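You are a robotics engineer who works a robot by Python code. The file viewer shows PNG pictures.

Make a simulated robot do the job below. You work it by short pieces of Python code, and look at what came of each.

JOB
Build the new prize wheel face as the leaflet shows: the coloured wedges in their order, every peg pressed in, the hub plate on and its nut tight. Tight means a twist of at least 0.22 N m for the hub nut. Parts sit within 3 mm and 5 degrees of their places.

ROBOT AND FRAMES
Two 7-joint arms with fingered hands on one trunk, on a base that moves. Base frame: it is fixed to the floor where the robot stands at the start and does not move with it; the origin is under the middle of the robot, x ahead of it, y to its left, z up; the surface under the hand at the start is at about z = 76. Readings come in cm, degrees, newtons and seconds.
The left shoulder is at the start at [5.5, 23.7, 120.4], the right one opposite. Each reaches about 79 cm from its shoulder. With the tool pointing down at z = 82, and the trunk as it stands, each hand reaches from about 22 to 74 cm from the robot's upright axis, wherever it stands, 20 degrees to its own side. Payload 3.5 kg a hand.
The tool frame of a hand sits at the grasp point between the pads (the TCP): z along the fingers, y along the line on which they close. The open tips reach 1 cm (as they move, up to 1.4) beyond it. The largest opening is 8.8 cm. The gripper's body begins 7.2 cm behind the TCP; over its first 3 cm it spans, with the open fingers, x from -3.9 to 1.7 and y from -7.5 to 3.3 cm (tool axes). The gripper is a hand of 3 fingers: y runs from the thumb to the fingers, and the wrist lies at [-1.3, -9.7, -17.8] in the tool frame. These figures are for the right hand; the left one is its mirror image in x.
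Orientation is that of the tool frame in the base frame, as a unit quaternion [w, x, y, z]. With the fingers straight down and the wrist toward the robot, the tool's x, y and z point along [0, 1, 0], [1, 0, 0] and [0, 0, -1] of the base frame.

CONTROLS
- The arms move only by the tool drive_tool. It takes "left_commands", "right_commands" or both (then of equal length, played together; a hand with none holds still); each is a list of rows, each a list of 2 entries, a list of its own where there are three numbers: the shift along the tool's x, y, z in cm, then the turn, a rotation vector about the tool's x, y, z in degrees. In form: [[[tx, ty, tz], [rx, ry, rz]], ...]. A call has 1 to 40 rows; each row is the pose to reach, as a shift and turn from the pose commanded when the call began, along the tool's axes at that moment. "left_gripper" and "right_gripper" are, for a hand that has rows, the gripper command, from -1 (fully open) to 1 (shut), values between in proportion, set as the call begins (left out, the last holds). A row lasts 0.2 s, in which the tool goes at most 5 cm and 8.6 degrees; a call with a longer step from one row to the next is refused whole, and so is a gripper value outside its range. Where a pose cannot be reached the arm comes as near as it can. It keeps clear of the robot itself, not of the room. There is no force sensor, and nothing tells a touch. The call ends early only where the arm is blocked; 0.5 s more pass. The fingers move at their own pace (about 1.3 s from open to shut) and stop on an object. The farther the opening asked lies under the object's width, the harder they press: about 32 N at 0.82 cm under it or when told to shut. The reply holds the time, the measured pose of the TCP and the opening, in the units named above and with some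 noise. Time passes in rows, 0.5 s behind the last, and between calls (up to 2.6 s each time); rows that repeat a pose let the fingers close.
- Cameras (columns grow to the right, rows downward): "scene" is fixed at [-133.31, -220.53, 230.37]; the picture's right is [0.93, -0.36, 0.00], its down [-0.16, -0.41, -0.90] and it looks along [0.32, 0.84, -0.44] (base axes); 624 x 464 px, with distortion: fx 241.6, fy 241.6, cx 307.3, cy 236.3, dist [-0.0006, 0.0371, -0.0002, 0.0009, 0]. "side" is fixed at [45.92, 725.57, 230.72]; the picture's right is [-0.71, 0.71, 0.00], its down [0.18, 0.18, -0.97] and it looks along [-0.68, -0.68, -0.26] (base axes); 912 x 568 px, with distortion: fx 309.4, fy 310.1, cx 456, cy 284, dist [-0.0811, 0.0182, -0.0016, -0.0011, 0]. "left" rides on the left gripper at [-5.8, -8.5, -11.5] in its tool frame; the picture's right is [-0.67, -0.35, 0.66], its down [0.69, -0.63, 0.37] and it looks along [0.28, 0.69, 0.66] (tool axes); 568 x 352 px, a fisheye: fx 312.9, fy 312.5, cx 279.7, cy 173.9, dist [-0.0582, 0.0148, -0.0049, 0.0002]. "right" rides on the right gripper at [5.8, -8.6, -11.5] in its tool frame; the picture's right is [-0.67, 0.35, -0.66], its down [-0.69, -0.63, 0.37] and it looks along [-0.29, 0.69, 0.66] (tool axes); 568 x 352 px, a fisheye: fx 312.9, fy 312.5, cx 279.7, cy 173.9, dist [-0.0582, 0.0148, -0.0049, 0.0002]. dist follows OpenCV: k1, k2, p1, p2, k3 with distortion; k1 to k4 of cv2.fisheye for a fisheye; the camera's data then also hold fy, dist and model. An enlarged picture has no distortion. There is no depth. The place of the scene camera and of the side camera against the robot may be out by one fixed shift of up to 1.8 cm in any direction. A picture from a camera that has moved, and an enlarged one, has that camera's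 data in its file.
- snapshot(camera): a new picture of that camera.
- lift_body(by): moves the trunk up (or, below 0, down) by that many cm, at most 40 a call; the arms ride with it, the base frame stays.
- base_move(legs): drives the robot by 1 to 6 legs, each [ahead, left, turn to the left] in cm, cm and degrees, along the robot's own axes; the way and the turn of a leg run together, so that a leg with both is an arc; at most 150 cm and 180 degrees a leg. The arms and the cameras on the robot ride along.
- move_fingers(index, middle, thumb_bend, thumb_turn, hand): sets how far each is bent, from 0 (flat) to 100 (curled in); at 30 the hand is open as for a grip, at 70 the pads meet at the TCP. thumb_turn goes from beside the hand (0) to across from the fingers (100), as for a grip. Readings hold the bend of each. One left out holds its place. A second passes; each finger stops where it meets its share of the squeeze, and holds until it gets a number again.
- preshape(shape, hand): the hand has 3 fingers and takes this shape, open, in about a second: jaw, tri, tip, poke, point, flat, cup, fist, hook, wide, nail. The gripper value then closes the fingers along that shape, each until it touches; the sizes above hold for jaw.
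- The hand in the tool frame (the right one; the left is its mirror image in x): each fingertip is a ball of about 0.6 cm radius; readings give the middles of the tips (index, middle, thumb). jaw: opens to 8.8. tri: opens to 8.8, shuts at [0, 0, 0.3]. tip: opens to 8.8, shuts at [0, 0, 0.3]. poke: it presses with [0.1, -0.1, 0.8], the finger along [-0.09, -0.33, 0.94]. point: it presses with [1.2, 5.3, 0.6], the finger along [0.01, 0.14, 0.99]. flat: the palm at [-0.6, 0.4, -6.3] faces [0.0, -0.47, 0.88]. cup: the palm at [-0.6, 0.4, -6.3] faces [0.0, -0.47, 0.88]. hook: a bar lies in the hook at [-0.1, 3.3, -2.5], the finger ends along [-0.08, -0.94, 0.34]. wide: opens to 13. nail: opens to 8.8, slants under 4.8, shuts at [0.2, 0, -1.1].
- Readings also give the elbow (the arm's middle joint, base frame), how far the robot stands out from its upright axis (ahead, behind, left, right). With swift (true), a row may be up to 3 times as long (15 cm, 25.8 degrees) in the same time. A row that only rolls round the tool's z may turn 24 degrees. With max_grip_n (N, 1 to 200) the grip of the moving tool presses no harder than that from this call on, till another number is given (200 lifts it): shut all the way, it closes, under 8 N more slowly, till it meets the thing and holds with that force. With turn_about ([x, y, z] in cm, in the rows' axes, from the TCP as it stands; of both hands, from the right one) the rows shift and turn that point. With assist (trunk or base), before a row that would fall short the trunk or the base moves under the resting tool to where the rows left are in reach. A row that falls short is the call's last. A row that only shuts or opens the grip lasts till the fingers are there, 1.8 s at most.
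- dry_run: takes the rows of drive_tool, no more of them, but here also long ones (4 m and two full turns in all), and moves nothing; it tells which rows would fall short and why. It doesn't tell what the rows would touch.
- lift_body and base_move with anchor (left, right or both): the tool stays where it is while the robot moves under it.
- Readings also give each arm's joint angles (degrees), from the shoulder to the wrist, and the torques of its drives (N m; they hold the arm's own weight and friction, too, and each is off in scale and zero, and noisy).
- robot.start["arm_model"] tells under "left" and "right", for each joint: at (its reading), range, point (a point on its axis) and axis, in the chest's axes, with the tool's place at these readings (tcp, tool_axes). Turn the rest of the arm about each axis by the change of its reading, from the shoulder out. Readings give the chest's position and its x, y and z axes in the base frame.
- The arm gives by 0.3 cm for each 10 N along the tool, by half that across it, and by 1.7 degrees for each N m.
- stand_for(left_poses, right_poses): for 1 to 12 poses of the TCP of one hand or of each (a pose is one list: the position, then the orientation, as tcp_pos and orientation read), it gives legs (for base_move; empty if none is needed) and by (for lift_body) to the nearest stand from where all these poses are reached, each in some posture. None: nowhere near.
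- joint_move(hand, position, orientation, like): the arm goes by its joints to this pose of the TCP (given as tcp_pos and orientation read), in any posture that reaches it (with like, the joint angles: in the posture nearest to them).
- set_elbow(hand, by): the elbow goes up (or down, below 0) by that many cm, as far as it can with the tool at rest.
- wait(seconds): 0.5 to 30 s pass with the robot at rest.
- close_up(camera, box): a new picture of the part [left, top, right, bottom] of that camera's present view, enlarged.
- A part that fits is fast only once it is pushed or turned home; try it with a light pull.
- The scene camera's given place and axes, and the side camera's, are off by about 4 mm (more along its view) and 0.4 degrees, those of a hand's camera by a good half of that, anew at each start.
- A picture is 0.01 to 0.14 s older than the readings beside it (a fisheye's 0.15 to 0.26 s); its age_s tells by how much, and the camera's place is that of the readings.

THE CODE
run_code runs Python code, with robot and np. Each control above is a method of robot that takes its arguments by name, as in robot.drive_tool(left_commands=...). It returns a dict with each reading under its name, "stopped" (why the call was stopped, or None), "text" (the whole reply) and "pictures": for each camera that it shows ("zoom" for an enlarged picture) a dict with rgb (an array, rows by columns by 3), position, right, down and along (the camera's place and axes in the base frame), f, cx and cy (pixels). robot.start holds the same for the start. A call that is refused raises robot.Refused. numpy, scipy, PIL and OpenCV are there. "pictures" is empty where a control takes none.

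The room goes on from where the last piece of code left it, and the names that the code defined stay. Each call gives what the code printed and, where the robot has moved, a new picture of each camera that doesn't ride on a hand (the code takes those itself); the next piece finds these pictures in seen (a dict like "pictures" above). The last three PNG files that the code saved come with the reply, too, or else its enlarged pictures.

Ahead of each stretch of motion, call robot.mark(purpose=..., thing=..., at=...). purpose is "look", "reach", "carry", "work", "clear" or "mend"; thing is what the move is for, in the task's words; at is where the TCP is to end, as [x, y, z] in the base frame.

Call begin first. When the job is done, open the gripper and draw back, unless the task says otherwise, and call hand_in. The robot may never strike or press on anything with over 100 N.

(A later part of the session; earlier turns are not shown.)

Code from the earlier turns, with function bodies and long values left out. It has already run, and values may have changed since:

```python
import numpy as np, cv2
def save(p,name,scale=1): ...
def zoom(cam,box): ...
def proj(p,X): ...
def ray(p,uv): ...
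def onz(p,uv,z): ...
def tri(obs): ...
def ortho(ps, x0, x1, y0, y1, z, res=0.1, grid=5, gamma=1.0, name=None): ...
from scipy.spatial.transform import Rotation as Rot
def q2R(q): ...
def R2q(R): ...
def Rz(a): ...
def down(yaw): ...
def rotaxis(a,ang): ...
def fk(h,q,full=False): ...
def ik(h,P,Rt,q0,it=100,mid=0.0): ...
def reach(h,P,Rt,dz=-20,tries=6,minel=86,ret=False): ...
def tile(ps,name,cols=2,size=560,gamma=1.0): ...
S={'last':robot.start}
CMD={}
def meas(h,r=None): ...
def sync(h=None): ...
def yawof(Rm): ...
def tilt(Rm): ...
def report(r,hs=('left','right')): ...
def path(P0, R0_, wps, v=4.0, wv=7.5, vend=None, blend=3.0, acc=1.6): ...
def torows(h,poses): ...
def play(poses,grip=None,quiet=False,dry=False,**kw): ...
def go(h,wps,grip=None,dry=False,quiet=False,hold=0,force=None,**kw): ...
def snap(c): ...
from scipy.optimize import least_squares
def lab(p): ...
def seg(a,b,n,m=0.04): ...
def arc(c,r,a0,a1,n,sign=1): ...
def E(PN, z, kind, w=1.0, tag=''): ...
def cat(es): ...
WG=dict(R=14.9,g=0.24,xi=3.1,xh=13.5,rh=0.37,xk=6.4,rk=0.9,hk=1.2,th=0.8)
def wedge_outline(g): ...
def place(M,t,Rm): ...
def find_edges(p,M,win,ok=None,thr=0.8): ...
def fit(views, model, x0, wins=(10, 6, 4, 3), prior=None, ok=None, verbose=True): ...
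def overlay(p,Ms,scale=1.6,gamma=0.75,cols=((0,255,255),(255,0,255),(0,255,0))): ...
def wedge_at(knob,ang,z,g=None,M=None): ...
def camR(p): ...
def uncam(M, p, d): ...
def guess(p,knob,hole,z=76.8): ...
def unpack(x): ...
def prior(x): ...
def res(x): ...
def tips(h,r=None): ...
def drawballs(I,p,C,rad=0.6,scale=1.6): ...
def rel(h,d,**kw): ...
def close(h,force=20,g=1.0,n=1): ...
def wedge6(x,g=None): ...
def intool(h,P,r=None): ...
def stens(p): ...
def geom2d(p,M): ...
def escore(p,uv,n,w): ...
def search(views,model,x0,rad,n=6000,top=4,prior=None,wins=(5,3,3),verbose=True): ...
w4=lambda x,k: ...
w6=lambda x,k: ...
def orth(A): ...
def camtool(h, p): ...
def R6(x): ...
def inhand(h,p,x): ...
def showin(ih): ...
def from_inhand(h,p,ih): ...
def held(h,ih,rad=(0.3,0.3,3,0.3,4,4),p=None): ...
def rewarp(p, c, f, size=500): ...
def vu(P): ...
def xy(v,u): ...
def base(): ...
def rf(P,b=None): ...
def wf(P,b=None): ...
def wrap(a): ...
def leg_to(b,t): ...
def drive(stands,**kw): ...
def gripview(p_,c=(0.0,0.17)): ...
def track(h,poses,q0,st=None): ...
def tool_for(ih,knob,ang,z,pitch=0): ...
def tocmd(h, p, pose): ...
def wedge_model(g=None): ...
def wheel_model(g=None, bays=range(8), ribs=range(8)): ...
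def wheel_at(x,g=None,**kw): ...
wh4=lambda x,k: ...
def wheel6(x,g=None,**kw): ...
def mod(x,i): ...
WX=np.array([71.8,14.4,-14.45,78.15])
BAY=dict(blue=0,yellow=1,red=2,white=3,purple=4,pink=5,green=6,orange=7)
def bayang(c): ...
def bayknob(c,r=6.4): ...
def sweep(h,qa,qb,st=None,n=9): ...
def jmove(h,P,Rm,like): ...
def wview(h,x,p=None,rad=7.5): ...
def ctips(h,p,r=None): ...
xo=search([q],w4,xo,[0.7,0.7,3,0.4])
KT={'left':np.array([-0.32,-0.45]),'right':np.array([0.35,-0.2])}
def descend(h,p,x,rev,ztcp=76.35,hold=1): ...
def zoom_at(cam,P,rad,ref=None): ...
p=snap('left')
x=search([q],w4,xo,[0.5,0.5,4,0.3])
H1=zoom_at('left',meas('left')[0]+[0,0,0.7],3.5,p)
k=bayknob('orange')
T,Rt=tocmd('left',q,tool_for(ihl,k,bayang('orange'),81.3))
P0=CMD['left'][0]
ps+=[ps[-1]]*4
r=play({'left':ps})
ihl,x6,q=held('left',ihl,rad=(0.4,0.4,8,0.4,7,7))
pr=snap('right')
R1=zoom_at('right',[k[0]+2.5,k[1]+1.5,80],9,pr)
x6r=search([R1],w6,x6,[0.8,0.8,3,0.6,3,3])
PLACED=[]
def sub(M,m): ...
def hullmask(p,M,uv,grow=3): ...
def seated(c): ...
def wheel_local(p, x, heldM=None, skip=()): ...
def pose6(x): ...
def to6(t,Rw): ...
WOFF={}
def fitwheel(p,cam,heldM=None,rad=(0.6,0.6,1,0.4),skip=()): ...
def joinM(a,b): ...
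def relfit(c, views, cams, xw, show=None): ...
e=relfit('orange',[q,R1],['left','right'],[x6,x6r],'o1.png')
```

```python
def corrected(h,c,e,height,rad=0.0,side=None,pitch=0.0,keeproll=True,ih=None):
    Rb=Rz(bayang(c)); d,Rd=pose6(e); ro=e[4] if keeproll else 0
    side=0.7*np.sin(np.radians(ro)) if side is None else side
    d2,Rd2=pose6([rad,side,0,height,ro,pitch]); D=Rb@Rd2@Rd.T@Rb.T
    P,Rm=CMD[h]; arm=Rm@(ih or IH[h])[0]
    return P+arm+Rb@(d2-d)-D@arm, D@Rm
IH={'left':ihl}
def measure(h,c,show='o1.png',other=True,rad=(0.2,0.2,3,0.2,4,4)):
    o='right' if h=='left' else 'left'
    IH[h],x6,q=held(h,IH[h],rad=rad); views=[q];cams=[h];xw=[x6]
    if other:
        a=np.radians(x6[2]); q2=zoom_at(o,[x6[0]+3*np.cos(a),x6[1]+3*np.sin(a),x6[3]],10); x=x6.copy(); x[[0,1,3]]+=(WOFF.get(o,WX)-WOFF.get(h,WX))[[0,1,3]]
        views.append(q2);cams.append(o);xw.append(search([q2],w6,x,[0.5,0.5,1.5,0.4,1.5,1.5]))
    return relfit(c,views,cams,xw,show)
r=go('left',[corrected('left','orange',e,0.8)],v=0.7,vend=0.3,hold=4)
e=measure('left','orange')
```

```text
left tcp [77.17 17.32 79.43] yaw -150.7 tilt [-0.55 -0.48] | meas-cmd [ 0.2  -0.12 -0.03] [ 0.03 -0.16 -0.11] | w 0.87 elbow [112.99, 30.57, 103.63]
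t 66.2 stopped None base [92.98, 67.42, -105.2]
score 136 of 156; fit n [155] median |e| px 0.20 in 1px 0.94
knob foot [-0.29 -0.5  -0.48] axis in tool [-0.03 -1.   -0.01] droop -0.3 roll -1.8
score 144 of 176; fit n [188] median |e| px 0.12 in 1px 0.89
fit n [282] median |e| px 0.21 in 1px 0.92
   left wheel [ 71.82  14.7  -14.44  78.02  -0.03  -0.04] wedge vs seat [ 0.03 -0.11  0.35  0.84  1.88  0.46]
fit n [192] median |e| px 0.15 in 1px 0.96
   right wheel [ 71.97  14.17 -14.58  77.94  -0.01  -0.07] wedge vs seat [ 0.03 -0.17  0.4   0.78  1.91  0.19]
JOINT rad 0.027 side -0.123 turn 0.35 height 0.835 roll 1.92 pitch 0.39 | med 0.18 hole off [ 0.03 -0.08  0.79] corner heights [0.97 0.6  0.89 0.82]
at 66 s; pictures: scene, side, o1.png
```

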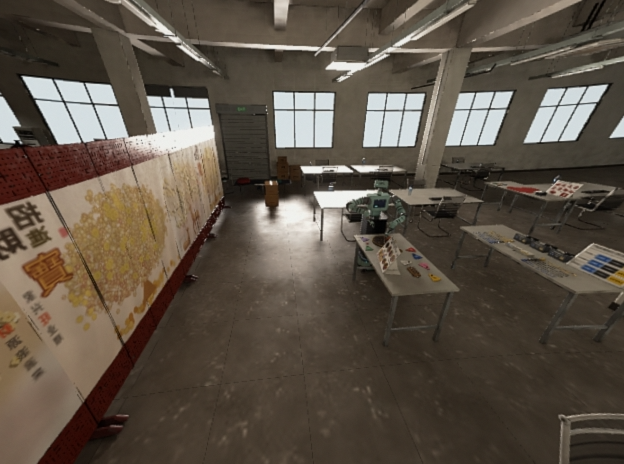

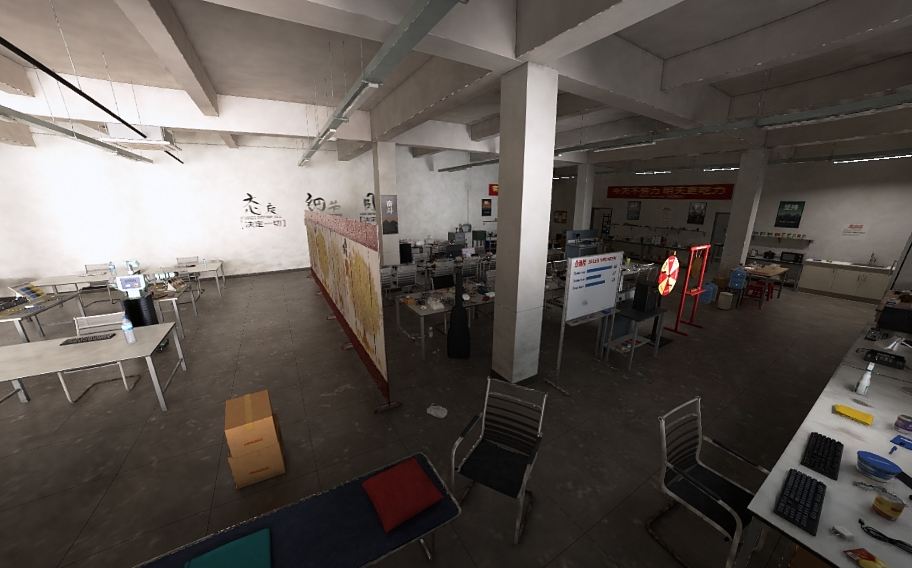

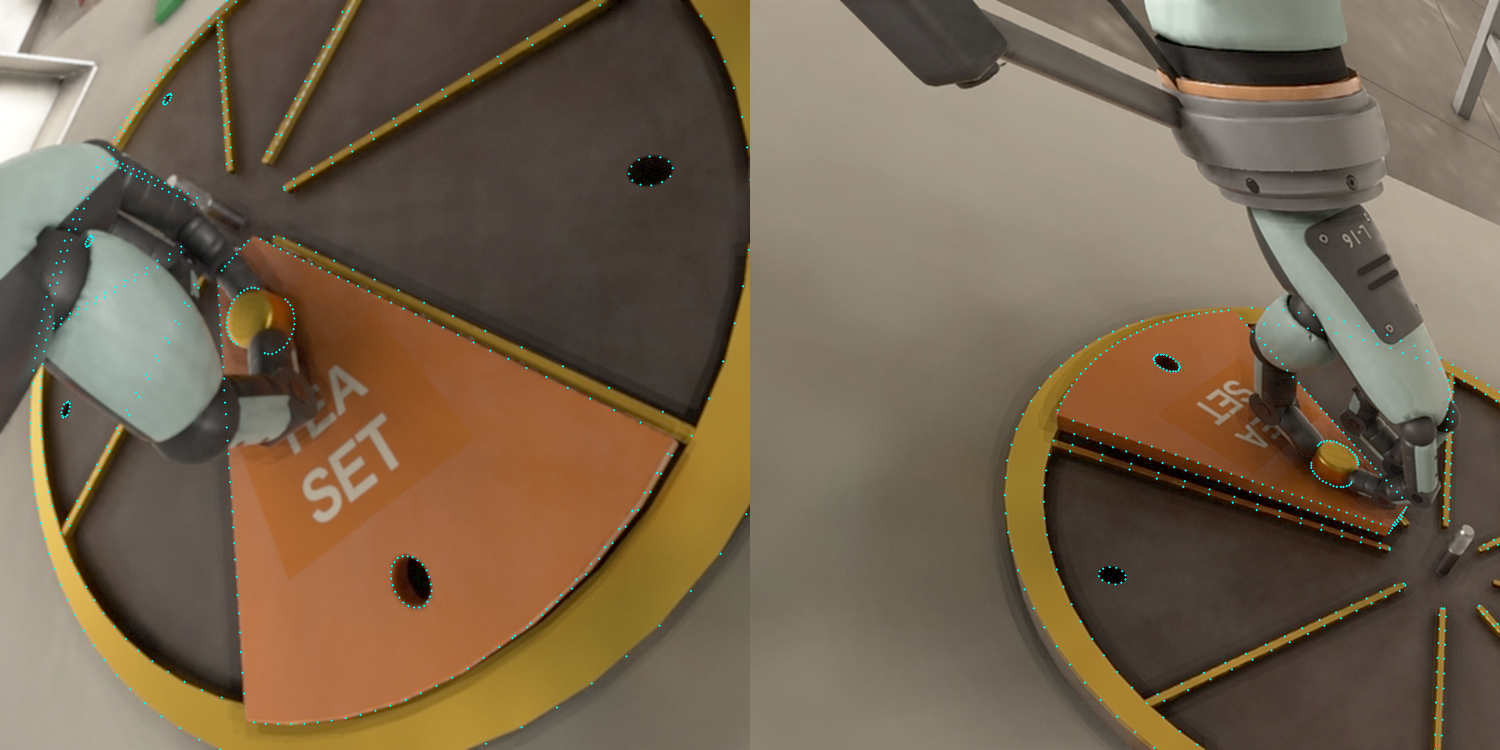

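```python
a=corrected('left','orange',e,0.72,rad=0.0); b=corrected('left','orange',e,-0.1,rad=0.0)
ps=[a,a]+path(*a,[b],v=0.3,vend=0.3); ps+=[ps[-1]]*4
r=play({'left':ps})
e=measure('left','orange')
```

```text
left tcp [77.14 17.52 78.57] yaw -150.5 tilt [-0.45  0.13] | meas-cmd [ 0.27 -0.04  0.04] [0.45 0.07 0.4 ] | w 0.95 elbow [112.75, 30.67, 103.58]
t 68.1 stopped None base [92.98, 67.42, -105.2]
score 136 of 155; fit n [160] median |e| px 0.17 in 1px 0.93
knob foot [-0.27 -0.5  -0.51] axis in tool [-0.02 -1.   -0.  ] droop -0.1 roll 0.6
score 151 of 176; fit n [189] median |e| px 0.26 in 1px 0.92
fit n [258] median |e| px 0.20 in 1px 0.92
   left wheel [ 71.81  14.77 -14.39  78.1   -0.08   0.03] wedge vs seat [ 0.02  0.03 -0.04  0.04 -0.25  0.3 ]
fit n [171] median |e| px 0.16 in 1px 0.98
   right wheel [ 71.97  14.15 -14.59  77.95  -0.02  -0.07] wedge vs seat [-0.06  0.18 -0.38  0.19 -0.67  0.3 ]
JOINT rad 0.014 side 0.030 turn -0.08 height 0.029 roll -0.38 pitch 0.20 | med 0.21 hole off [0.01 0.02 0.  ] corner heights [-0.03  0.04  0.03  0.05]
at 68 s; pictures: scene, side, o1.png
```

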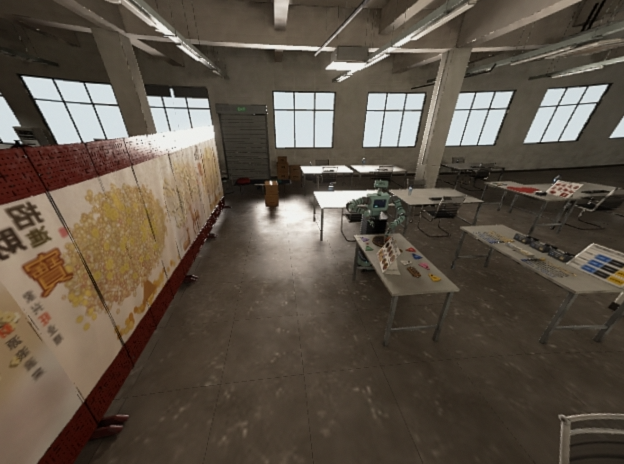

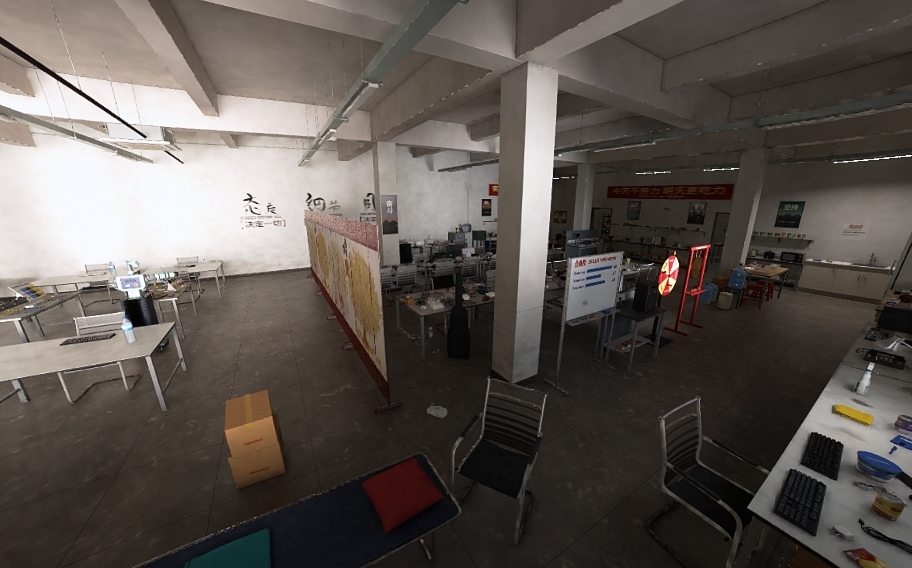

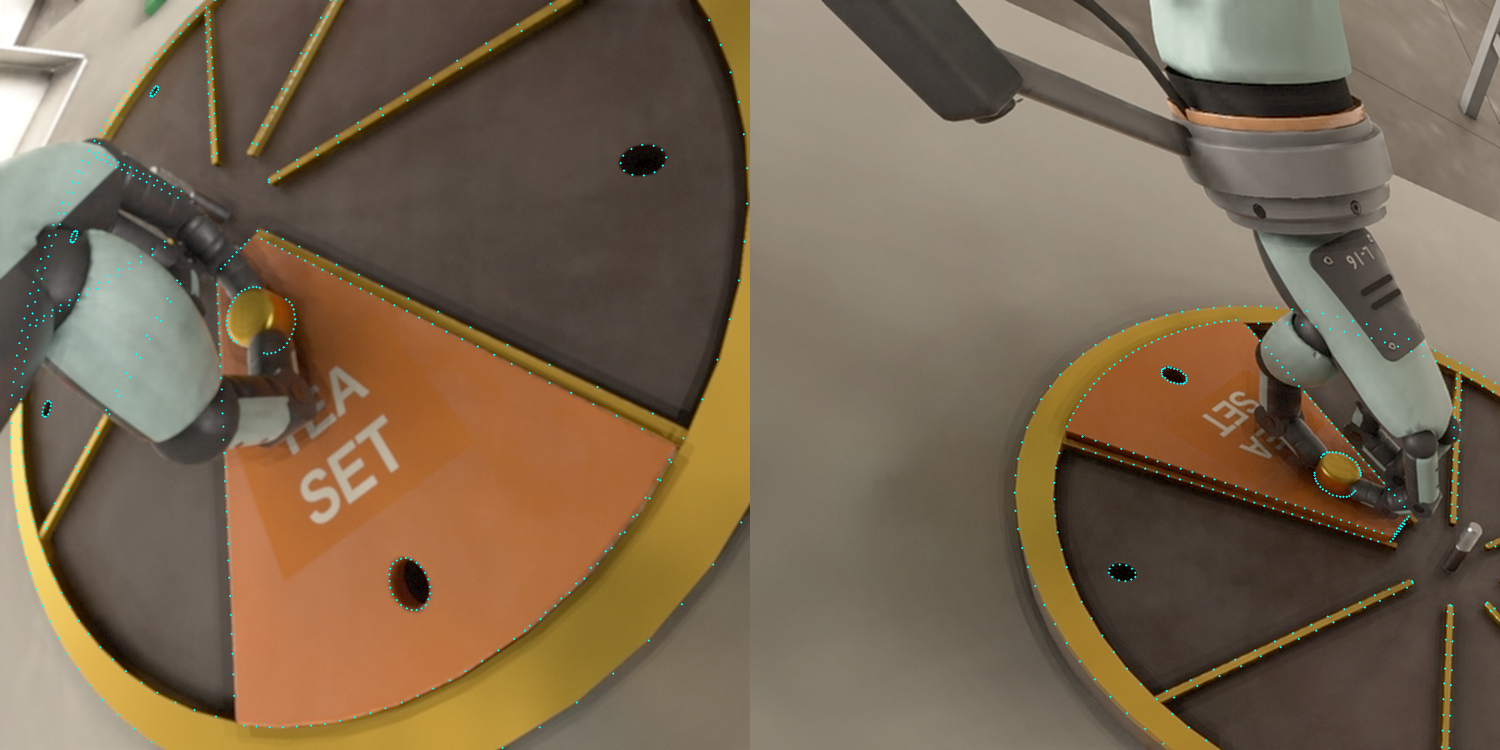

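```python
def release(h,c,up=10,to=None,yaw=None,g=0.3):
    P,Rm=CMD[h]; end=P+[0,0,up] if to is None else np.asarray(to,float)
    robot.mark(purpose='clear',thing=c,at=[float(a) for a in end])
    play({h:[CMD[h]]},{h:g},quiet=True)
    return go(h,[(P+[0,0,4.5],None),(end,down(yawof(Rm) if yaw is None else yaw))],blend=2,acc=1.2)
def check(c,cam,show=None,p=None):
    k=bayknob(c); x0=np.array([k[0],k[1],bayang(c),WX[3]+0.8,0,0]); x0[[0,1,3]]+=(WOFF.get(cam,WX)-WX)[[0,1,3]]
    q=wview(cam,x0,p,rad=10); x=search([q],w6,x0,[0.6,0.6,1.5,0.4,1,1]); return relfit(c,[q],[cam],[x],show)
r=release('left','orange wedge',to=wf([47,10,91]),yaw=base()[2]-55)
check('orange','right'); PLACED.append('orange')
robot.mark(purpose='reach',thing='blue wedge',at=[85.4,-27.9,76.3])
r=drive([(123,80,-149),(126,25,166)]); report(r)
pl,pr=snap('left'),snap('right')
tile([pl,pr],'o1.png',size=700,gamma=0.7)
ortho([pr,pl],45,115,-85,45,76,res=0.12,name='o2.png',gamma=0.7)
```

```text
left tcp [90.47 19.26 90.58] yaw -160.2 tilt [-0.25  0.04] | meas-cmd [ 0.16 -0.18 -0.42] [ 0.04  0.25 -0.01] | w 3.14 elbow [127.37, 29.82, 111.87]
t 71.7 stopped None base [92.98, 67.42, -105.2]
score 171 of 176; fit n [196] median |e| px 0.27 in 1px 0.92
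fit n [187] median |e| px 0.13 in 1px 0.99
   right wheel [ 72.04  14.09 -14.56  78.    -0.11  -0.09] wedge vs seat [-0.03  0.13 -0.29  0.14 -0.65  0.39]
JOINT rad -0.031 side 0.128 turn -0.29 height 0.137 roll -0.64 pitch 0.39 | med 0.17 hole off [-0.03  0.09  0.09] corner heights [0.02 0.15 0.15 0.17]
legs [[-12.28, 49.46, -43.8], [18.75, 53.32, -45.0]]
at v,u [126.81  24.71] heading 166.7 stopped None t 78.0
left tcp [80.79 -5.82 90.65] yaw 111.4 tilt [0.23 0.04] | meas-cmd [0. 0. 0.] [0. 0. 0.] | w 3.14 elbow [92.27, -42.44, 112.23]
right tcp [86.6  28.91 95.9 ] yaw -163.6 tilt [0.16 0.02] | meas-cmd [0. 0. 0.] [0. 0. 0.] | w 3.31 elbow [120.51, 46.6, 118.94]
t 78.0 stopped None base [129.02, -6.7, 166.7]
at 78 s; pictures: scene, side, o1.png, o2.png
```

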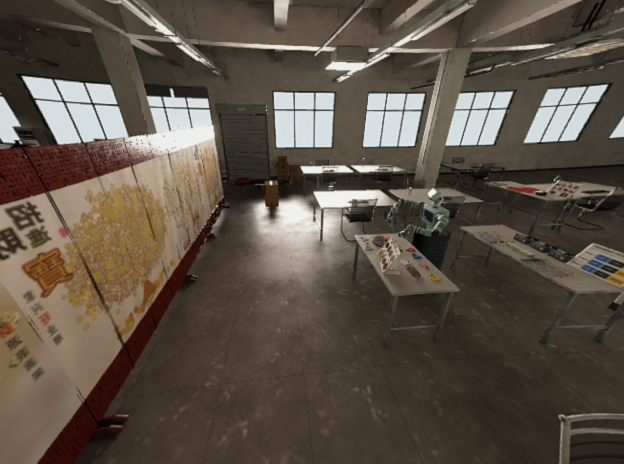

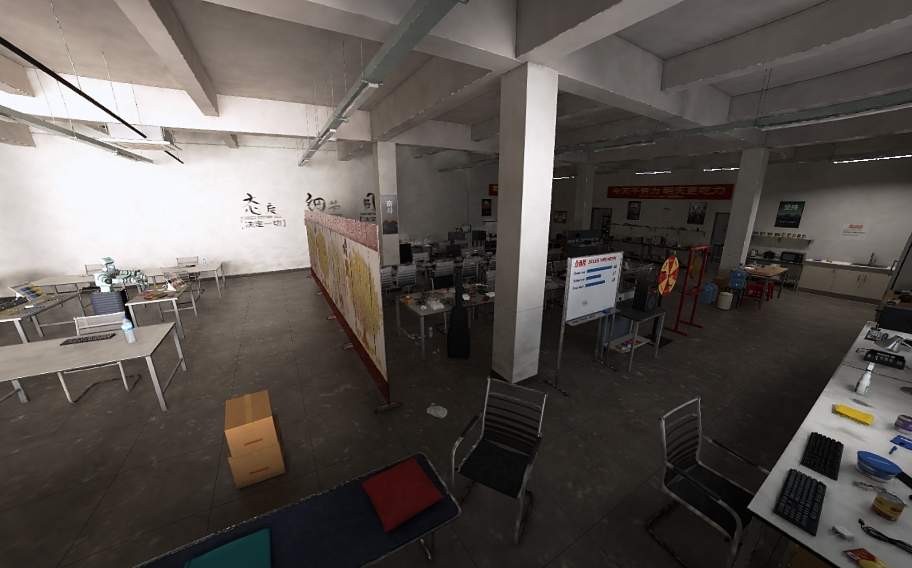

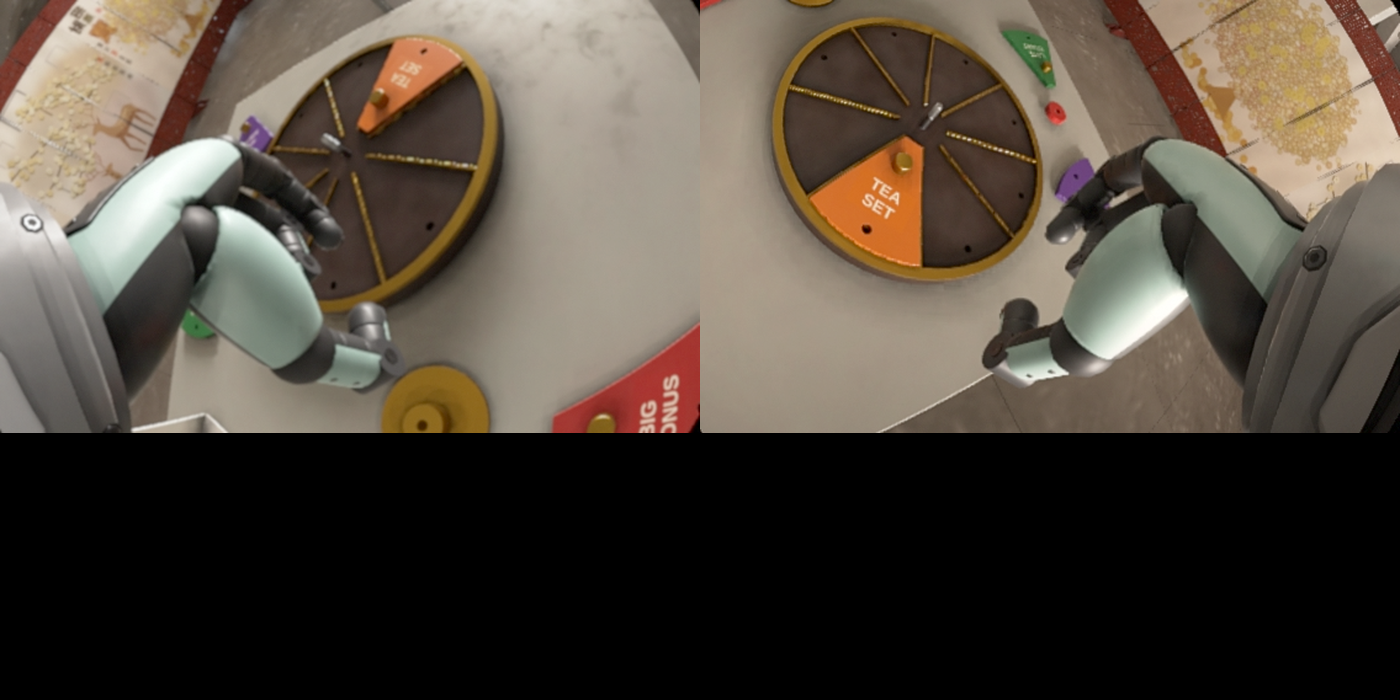

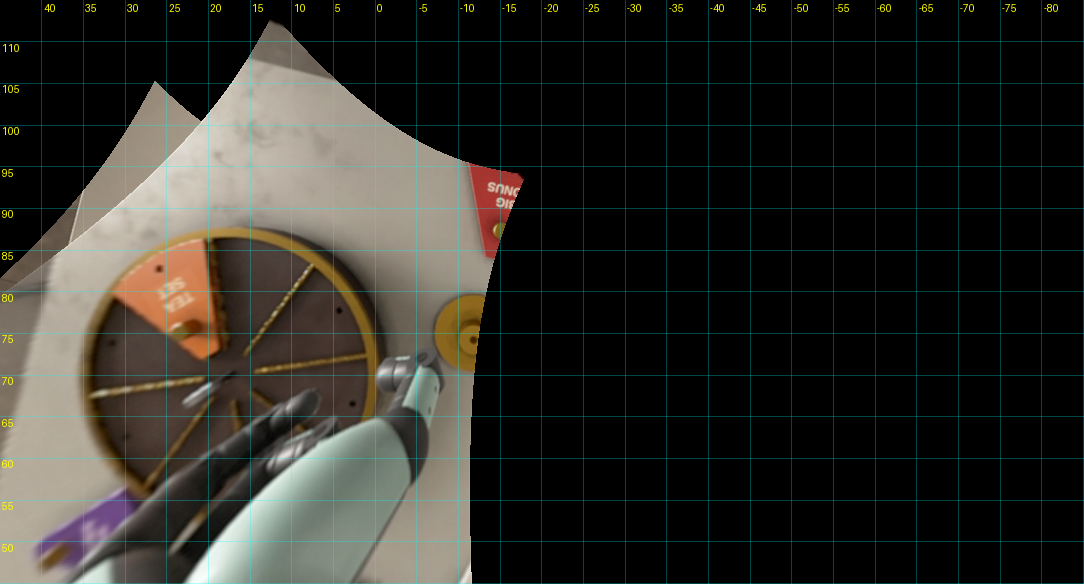

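```python
OBJ=dict(blue=[85.4,-27.9,-93.4,77.0],red=[87.7,-15.0,-12.2,77.0],yellow=[70.8,-69.1,-89.7,77.0],green=[42.7,10.6,-104.3,77.0],purple=[51.1,34.8,-80.8,77.0],white=[66.5,-38.5,165,77.0],pink=[78,-54.5,80,77.0])
def plan_wedge(h,c,rev):
    x=OBJ[c]; yw=x[2]-180*rev; k=bayknob(c); y2=bayang(c)-180*rev
    wps=[([x[0],x[1],86],down(yw)),([x[0],x[1],76.3],None),([x[0],x[1],82],None),([k[0],k[1],82],down(y2)),([k[0],k[1],78.4],None)]
    print('pick',rf(x[:2]),wrap(yw-base()[2]),'place',rf(k),wrap(y2-base()[2]))
    ps=path(*CMD[h],wps,v=4.5,wv=8,blend=0.1); r=play({h:ps},dry=True)
    for o in track(h,ps,S['last'][h+'_joint angles'])[::4]: print(o)
plan_wedge('left','blue',1)
```

```text
pick [37.57 30.67] -80.09999999999997 place [54.14 -7.24] -1.1499999999999773
22 rows: every row is in reach
left fingertips at the last pose, as now bent (base frame): [[76.1, 13.5, 79.4], [78.2, 12.0, 82.4], [80.2, 12.4, 79.5]]
(array([ 59.,  58., -64., 109.,  84., -55.,  21.]), 0.0, array([ 93., -44., 112.]))
(array([ 42.,  79., -58., 110., 117., -49., -36.]), 0.0, array([101., -53., 115.]))
(array([ 32.,  74., -57.,  99., 124., -50., -60.]), 0.01, array([103., -54., 111.]))
(array([ 46.,  64., -66., 109.,  75., -41.,  12.]), 0.0, array([ 97., -49., 110.]))
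(array([ 50.,  31., -61.,  96.,  48., -75.,  70.]), 0.01, array([ 95., -34., 102.]))
(array([ 60.,   2., -60.,  59.,  37., -81.,  92.]), 0.0, array([ 97., -18., 102.]))
at 78 s; pictures: scene, side
```

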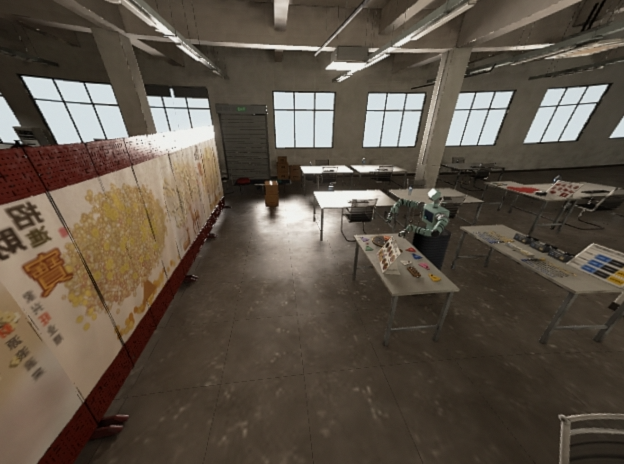

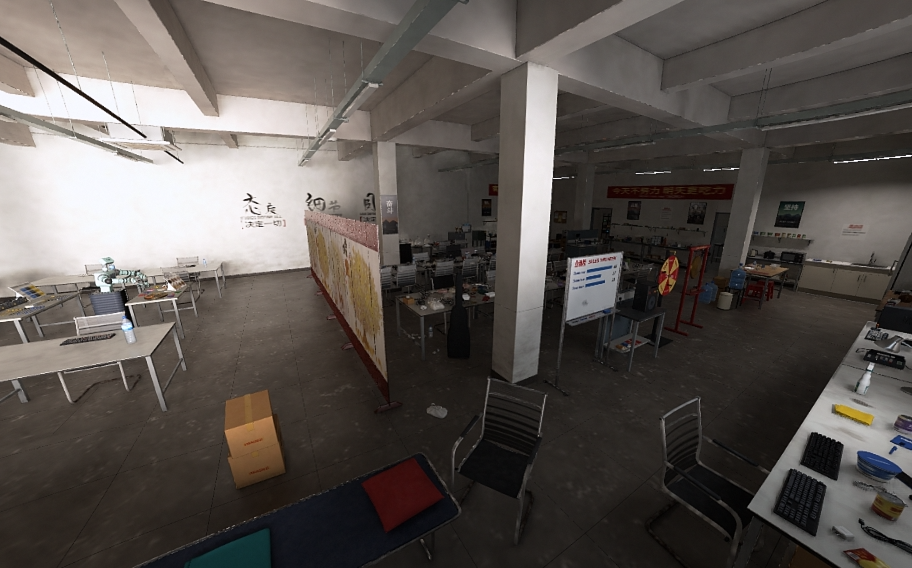

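```python
def play(poses,grip=None,quiet=False,dry=False,**kw):
    n=max(len(p) for p in poses.values()); args={}
    for h,p in poses.items():
        p=list(p)+[p[-1]]*(n-len(p)); args[h+'_commands']=torows(h,p)
    if dry:
        r=robot.dry_run(**args); print(n,'rows:',r['text'].split('\n')[0]); return r
    for h,g in (grip or {}).items(): args[h+'_gripper']=float(g)
    r=robot.drive_tool(**args,**kw); S['last']=r
    for h,p in poses.items(): CMD[h]=(np.array(p[-1][0]),p[-1][1])
    bad=r['stopped'] or 'out of reach' in r['text']
    if not quiet or bad: report(r,list(poses))
    if bad:
        print(r['text']); [sync(h) for h in poses]; raise RuntimeError('move ended short')
    return r
def hover(h,c,rev,via=(),z=79.6):
    x=OBJ[c]; yw=x[2]-180*rev
    robot.mark(purpose='reach',thing=c+' wedge',at=[float(x[0]),float(x[1]),76.35])
    Rt=down(yw); T=np.array(x[:2])-(Rt@np.r_[KT[h],0])[:2]
    r=go(h,list(via)+[([T[0],T[1],z+5],Rt),([T[0],T[1],z],Rt)],grip=0.34,hold=3,vend=0.5); print(r[h+'_joint angles'])
    p=snap(h); q=wview(h,x,p); x=search([q],w4,x,[0.9,0.9,4,0.4],n=10000); print(x); OBJ[c]=list(x)
    return p,q,x
def pinch(h,c,rev,p,x,force=12):
    descend(h,p,x,rev,hold=0)
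    r=play({h:[CMD[h]]},{h:1.0},max_grip_n=force); print(r[h+'_fingertips'])
    p=snap(h); q=wview(h,x,p); x=search([q],w4,x,[0.5,0.5,4,0.3]); print(x); IH[h]=inhand(h,q,np.r_[x,0,0]); showin(IH[h])
    return p,q,x
p,q,x=hover('left','blue',1); o1=overlay(q,w4(x,0))
assert abs(x[3]-77.0)<0.35 and np.hypot(x[0]-85.4,x[1]+27.9)<0.9
p,q,x=pinch('left','blue',1,p,x)
tile([o1,overlay(q,w4(x,0)),gripview(q,(0.05,0.17))],'o1.png',size=520,cols=3)
```

```text
left tcp [ 85.12 -27.61  79.7 ] yaw 86.9 tilt [0. 0.] | meas-cmd [ 0.01 -0.18  0.1 ] [0.   0.   0.31] | w 2.94 elbow [102.8, -53.49, 111.71]
t 80.6 stopped None base [129.02, -6.69, 166.7]
[30.4, 74.7, -55.2, 99.7, 123.5, -50.0, -59.0]
score 136 of 155; fit n [159] median |e| px 0.25 in 1px 0.93
[ 85.39 -27.83 -93.33  76.83]
left tcp [ 84.89 -27.5   76.69] yaw 86.3 tilt [-0.11  0.  ] | meas-cmd [ 0.01 -0.16  0.23] [ 0.14  0.23 -0.12] | w 2.94 elbow [102.48, -52.51, 109.23]
t 81.6 stopped None base [129.02, -6.69, 166.7]
left tcp [ 84.9  -27.49  76.68] yaw 86.3 tilt [-0.11  0.  ] | meas-cmd [ 0.02 -0.15  0.22] [ 0.14  0.23 -0.12] | w 1.31 elbow [102.48, -52.51, 109.23]
t 83.1 stopped None base [129.02, -6.69, 166.7]
[[-0.33, 1.13, -1.17], [0.72, -0.3, -4.38], [-0.16, -1.46, -1.19]]
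score 139 of 155; fit n [162] median |e| px 0.30 in 1px 0.94
[ 85.44 -27.8  -94.05  76.94]
knob foot [-0.48 -0.34 -0.47] axis in tool [ 0.01 -1.   -0.  ] droop -0.1 roll -0.1
at 83 s; pictures: scene, side, o1.png
```

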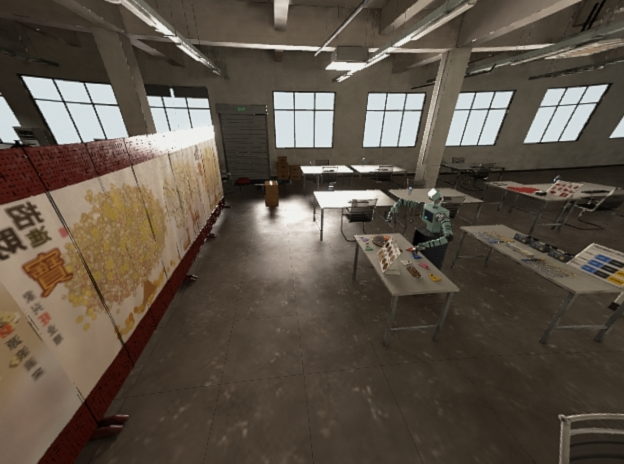

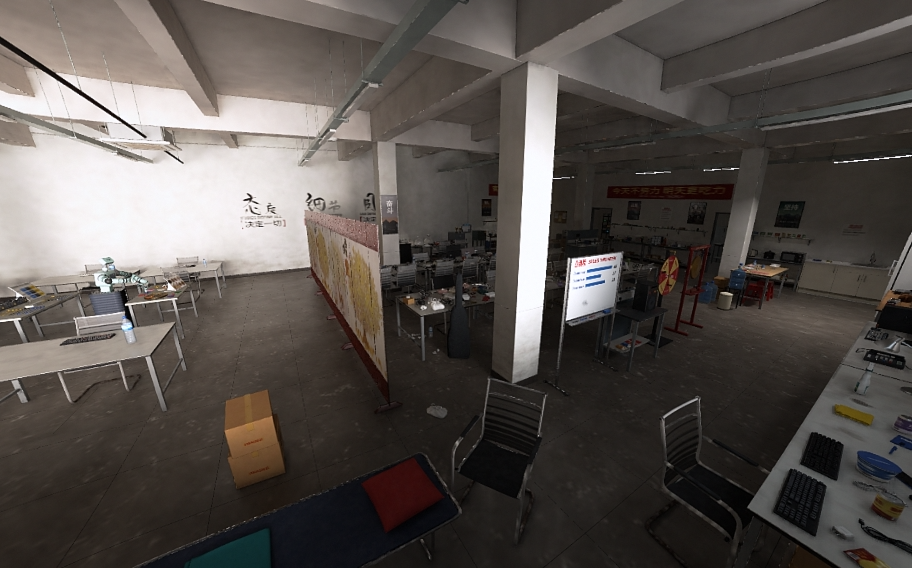

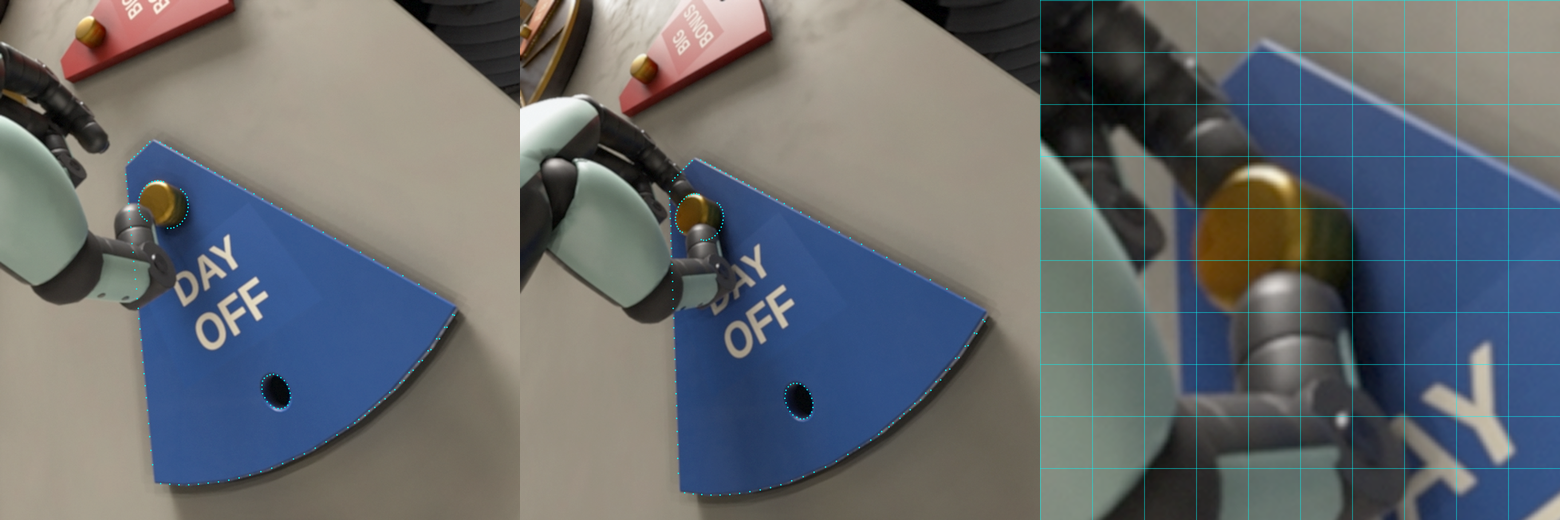

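```python
KZ={'left':-0.62,'right':-0.36}
def pinch(h,c,rev,p,x,force=12):
    descend(h,p,x,rev,ztcp=x[3]+KZ[h],hold=0)
    r=play({h:[CMD[h]]},{h:1.0},max_grip_n=force); print(r[h+'_fingertips'])
    p=snap(h); q=wview(h,x,p); x=search([q],w4,x,[0.5,0.5,4,0.3]); print(x); IH[h]=inhand(h,q,np.r_[x,0,0]); showin(IH[h])
    return p,q,x
def bay_pose(h,c,height):
    k=bayknob(c); T,Rt=tool_for(IH[h],k,bayang(c),WX[3]+0.8+height); P,Rm=meas(h)
    return T+(CMD[h][0]-P),Rt
def lift_rows(h,z=82.0):
    P0=CMD[h][0]; ps=path(*CMD[h],[(P0+[0,0,1.2],None)],v=0.7,vend=0.7); return ps,np.r_[P0[:2],z]
def carry(h,c,height=1.6,lift=True,via=(),zc=82.3):
    T,Rt=bay_pose(h,c,height); robot.mark(purpose='carry',thing=c+' wedge',at=[float(T[0]),float(T[1]),78.5])
    ps,up=lift_rows(h,zc) if lift else ([],None)
    wps=([(up,None)] if lift else [])+list(via)+[(np.r_[T[:2],zc],Rt),(T,Rt)]
    ps+=path(*(ps[-1] if ps else CMD[h]),wps,v=2.8,wv=6,acc=0.7,vend=0.3,blend=1.5); ps+=[ps[-1]]*4
    r=play({h:ps}); print(r[h+'_joint angles']); return r
carry('left','blue')
e=measure('left','blue',rad=(0.4,0.4,8,0.4,7,7))
```

```text
left tcp [77.51 12.67 79.88] yaw 165.6 tilt [-0.43 -0.19] | meas-cmd [-0.02  0.09  0.02] [-0.13  0.36 -0.31] | w 1.13 elbow [96.75, -18.06, 101.63]
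t 89.3 stopped None base [129.02, -6.69, 166.7]
[57.9, 2.7, -58.4, 61.2, 35.3, -82.4, 91.4]
score 133 of 150; fit n [157] median |e| px 0.23 in 1px 0.92
knob foot [-0.64 -0.33 -0.44] axis in tool [ 0.02 -1.    0.04] droop 2.4 roll 0.2
score 161 of 189; fit n [191] median |e| px 0.31 in 1px 0.93
fit n [364] median |e| px 0.19 in 1px 0.86
   left wheel [ 72.01  14.76 -14.42  78.27  -0.18  -0.11] wedge vs seat [-0.18  0.04 -1.16  1.27 -0.24  2.83]
fit n [318] median |e| px 0.27 in 1px 0.87
   right wheel [ 71.54  14.26 -14.59  77.94  -0.11   0.03] wedge vs seat [-0.19 -0.06 -1.17  1.18  1.06  3.24]
JOINT rad -0.173 side 0.016 turn -1.14 height 1.273 roll -0.01 pitch 2.84 | med 0.25 hole off [-0.18 -0.12  0.92] corner heights [0.9  0.91 1.44 1.44]
at 89 s; pictures: scene, side, o1.png
```

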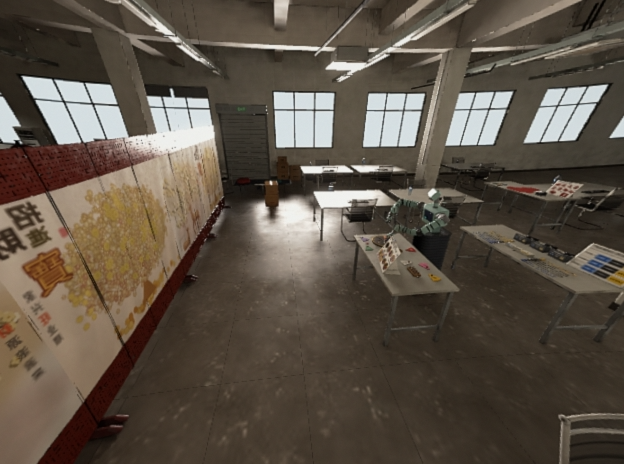

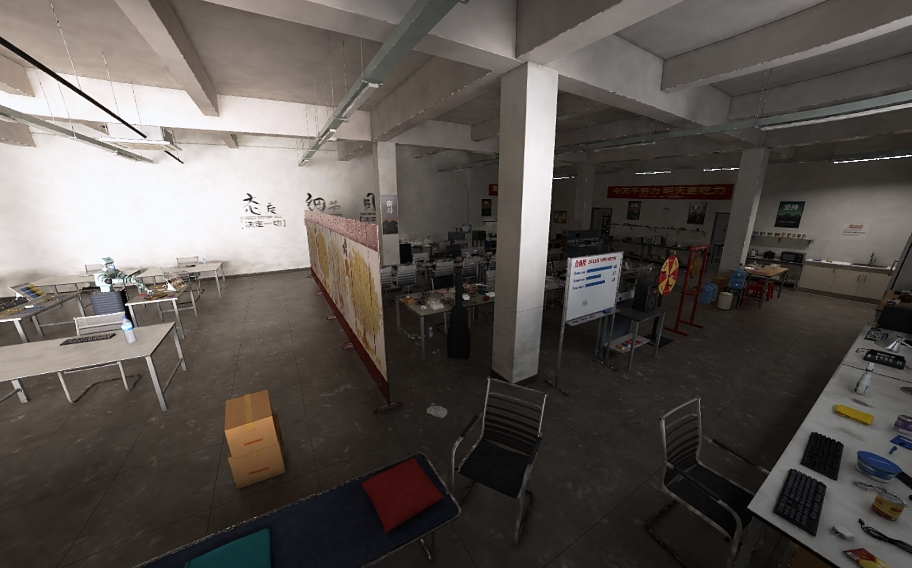

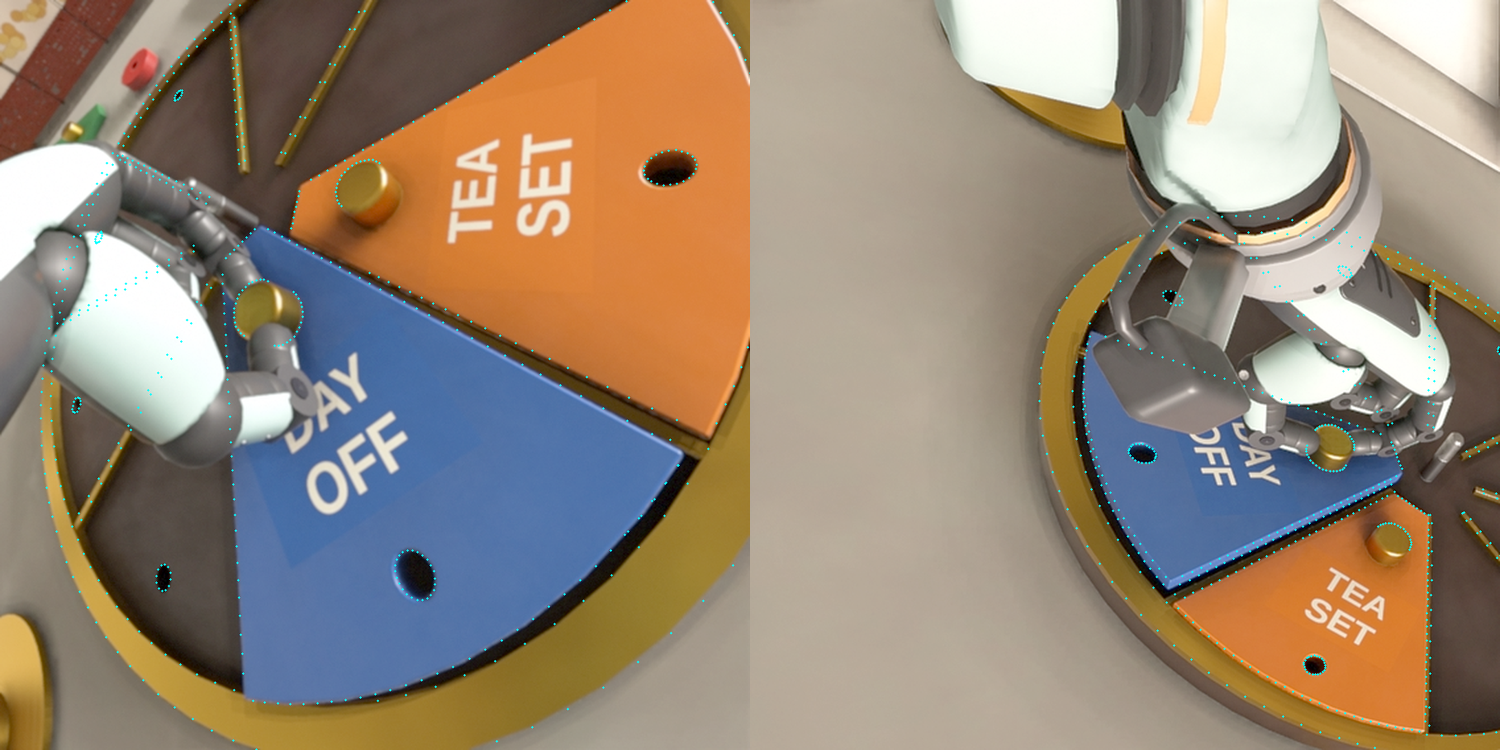

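```python
def corner_h(e):
    d,Rd=pose6(e); A,B,a,b=wedge_outline(WG); cs=np.array([np.r_[v,-WG['th']] for v in(A,B,a,b)])-[WG['xk'],0,0]; return (cs@Rd.T+d-cs)[:,2]
def near(h,c,e,other=True):
    hgt=0.68+5.5*abs(np.sin(np.radians(e[4])))
    go(h,[corrected(h,c,e,hgt)],v=0.7,vend=0.3,hold=4); return measure(h,c,show=None,other=other)
def seat(h,c,e,other=True):
    a=corrected(h,c,e,e[3]-0.1); b=corrected(h,c,e,-0.1)
    ps=[a]+path(*a,[b],v=0.3,vend=0.3); ps+=[ps[-1]]*4; play({h:ps})
    return measure(h,c,other=other)
e=near('left','blue',e)
assert abs(e[0])<0.2 and abs(e[1])<0.25 and abs(e[2])<1.5
e=seat('left','blue',e)
```

```text
left tcp [77.79 12.41 79.1 ] yaw 167.1 tilt [ 2.59 -0.86] | meas-cmd [ 0.06 -0.09 -0.15] [-0.15  0.1   0.02] | w 1.13 elbow [97.01, -17.48, 101.98]
t 90.6 stopped None base [129.02, -6.69, 166.7]
score 132 of 150; fit n [159] median |e| px 0.26 in 1px 0.93
knob foot [-0.6  -0.32 -0.45] axis in tool [-0.04 -1.    0.05] droop 2.7 roll 1.5
score 166 of 193; fit n [206] median |e| px 0.28 in 1px 0.83
fit n [349] median |e| px 0.19 in 1px 0.87
   left wheel [ 71.87  14.72 -14.4   78.16  -0.14  -0.1 ] wedge vs seat [ 0.03 -0.1   3.32  0.67 -1.81  0.19]
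fit n [286] median |e| px 0.24 in 1px 0.86
   right wheel [ 71.57  14.33 -14.55  78.03  -0.01   0.13] wedge vs seat [-0.09 -0.27  3.42  0.49 -2.45  0.2 ]
JOINT rad 0.026 side -0.109 turn 3.31 height 0.681 roll -1.65 pitch 0.12 | med 0.26 hole off [0.01 0.3  0.65] corner heights [0.49 0.81 0.66 0.72]
Traceback (most recent call last):
  File "code56", line 12, in <module>
    assert abs(e[0])<0.2 and abs(e[1])<0.25 and abs(e[2])<1.5
           ^^^^^^^^^^^^^^^^^^^^^^^^^^^^^^^^^^^^^^^^^^^^^^^^^^
AssertionError
at 91 s; pictures: scene, side, 263_zoom.png, 265_zoom.png
```

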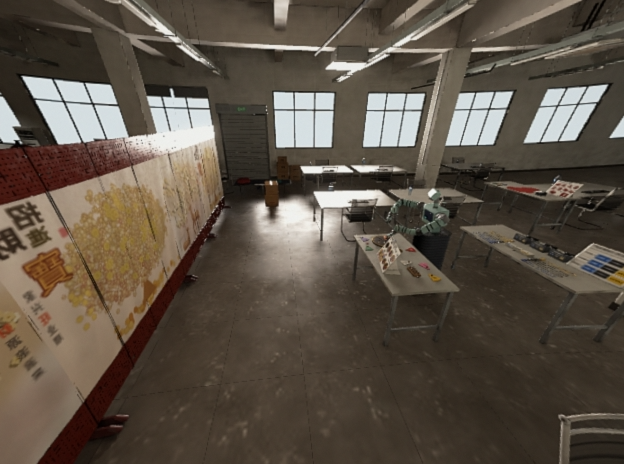

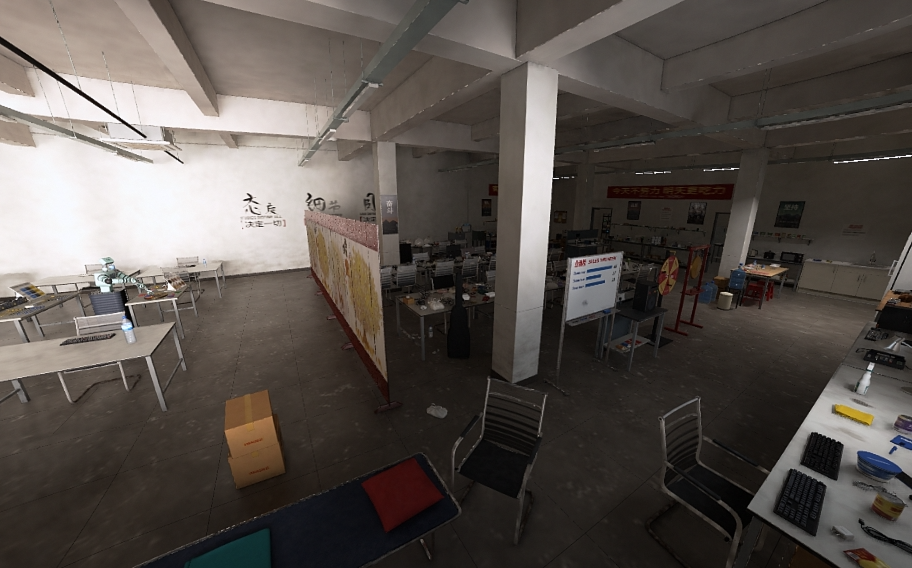

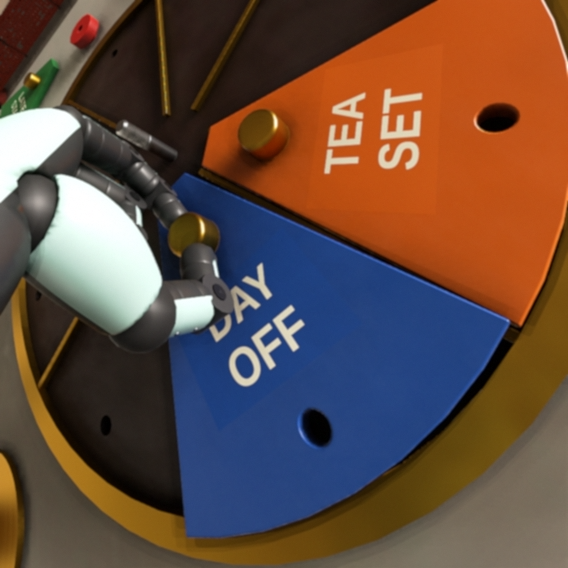

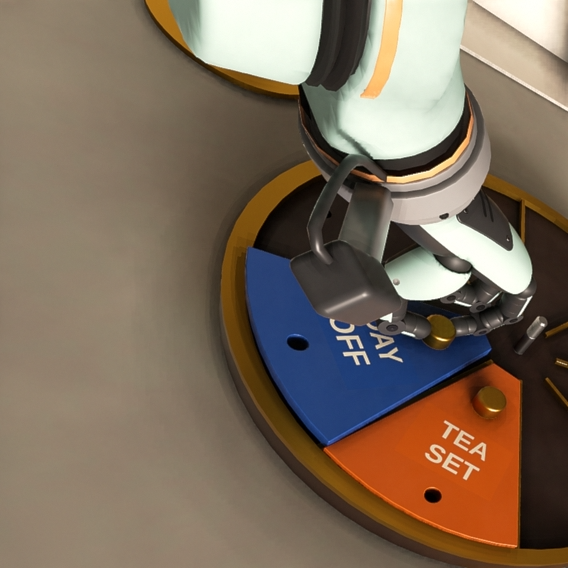

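```python
def slide_in(h,c,e,turn_keep=0.0,other=True):
    e=np.array(e); e2=e.copy(); e2[2]-=turn_keep; e2[4]=0
    C=lambda hg,rad,pit:corrected(h,c,e2,hg,rad=rad,pitch=pit,side=0)
    a=C(min(e[3],1.0),0.45,-3.0); b=C(0.3,0.45,-3.0); d=C(0.27,0.0,-3.0); f=C(-0.1,0.0,0.3)
    ps=path(*CMD[h],[a],v=0.6,wv=2.5,vend=0.5)+path(*a,[b],v=0.35,vend=0.3)+path(*b,[d],v=0.16,vend=0.16)+[d]+path(*d,[f],v=0.3,wv=1.2,vend=0.3); ps+=[ps[-1]]*3
    play({h:ps}); return measure(h,c,other=other,rad=(0.3,0.3,5,0.3,5,5))
e=slide_in('left','blue',e,turn_keep=1.4)
```

```text
left tcp [77.85 12.74 78.46] yaw 165.0 tilt [ 2.37 -0.64] | meas-cmd [ 0.14  0.11 -0.01] [ 0.13  0.13 -0.1 ] | w 1.14 elbow [96.74, -17.37, 101.74]
t 93.5 stopped None base [129.02, -6.69, 166.7]
score 134 of 151; fit n [159] median |e| px 0.21 in 1px 0.93
knob foot [-0.54 -0.33 -0.44] axis in tool [-0.01 -1.    0.04] droop 2.3 roll -0.1
score 166 of 191; fit n [191] median |e| px 0.48 in 1px 0.68
fit n [348] median |e| px 0.20 in 1px 0.86
   left wheel [ 72.02  14.73 -14.34  78.26  -0.09  -0.06] wedge vs seat [ 0.08  0.06 -0.14 -0.    0.32 -0.01]
fit n [275] median |e| px 0.29 in 1px 0.84
   right wheel [ 71.58  14.34 -14.65  78.03  -0.08   0.08] wedge vs seat [-0.04 -0.16 -0.06 -0.23 -2.1   1.68]
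JOINT rad 0.082 side 0.064 turn -0.15 height 0.005 roll 0.02 pitch 0.23 | med 0.28 hole off [ 0.08  0.05 -0.02] corner heights [-0.02 -0.03  0.02  0.02]
at 94 s; pictures: scene, side, o1.png
```

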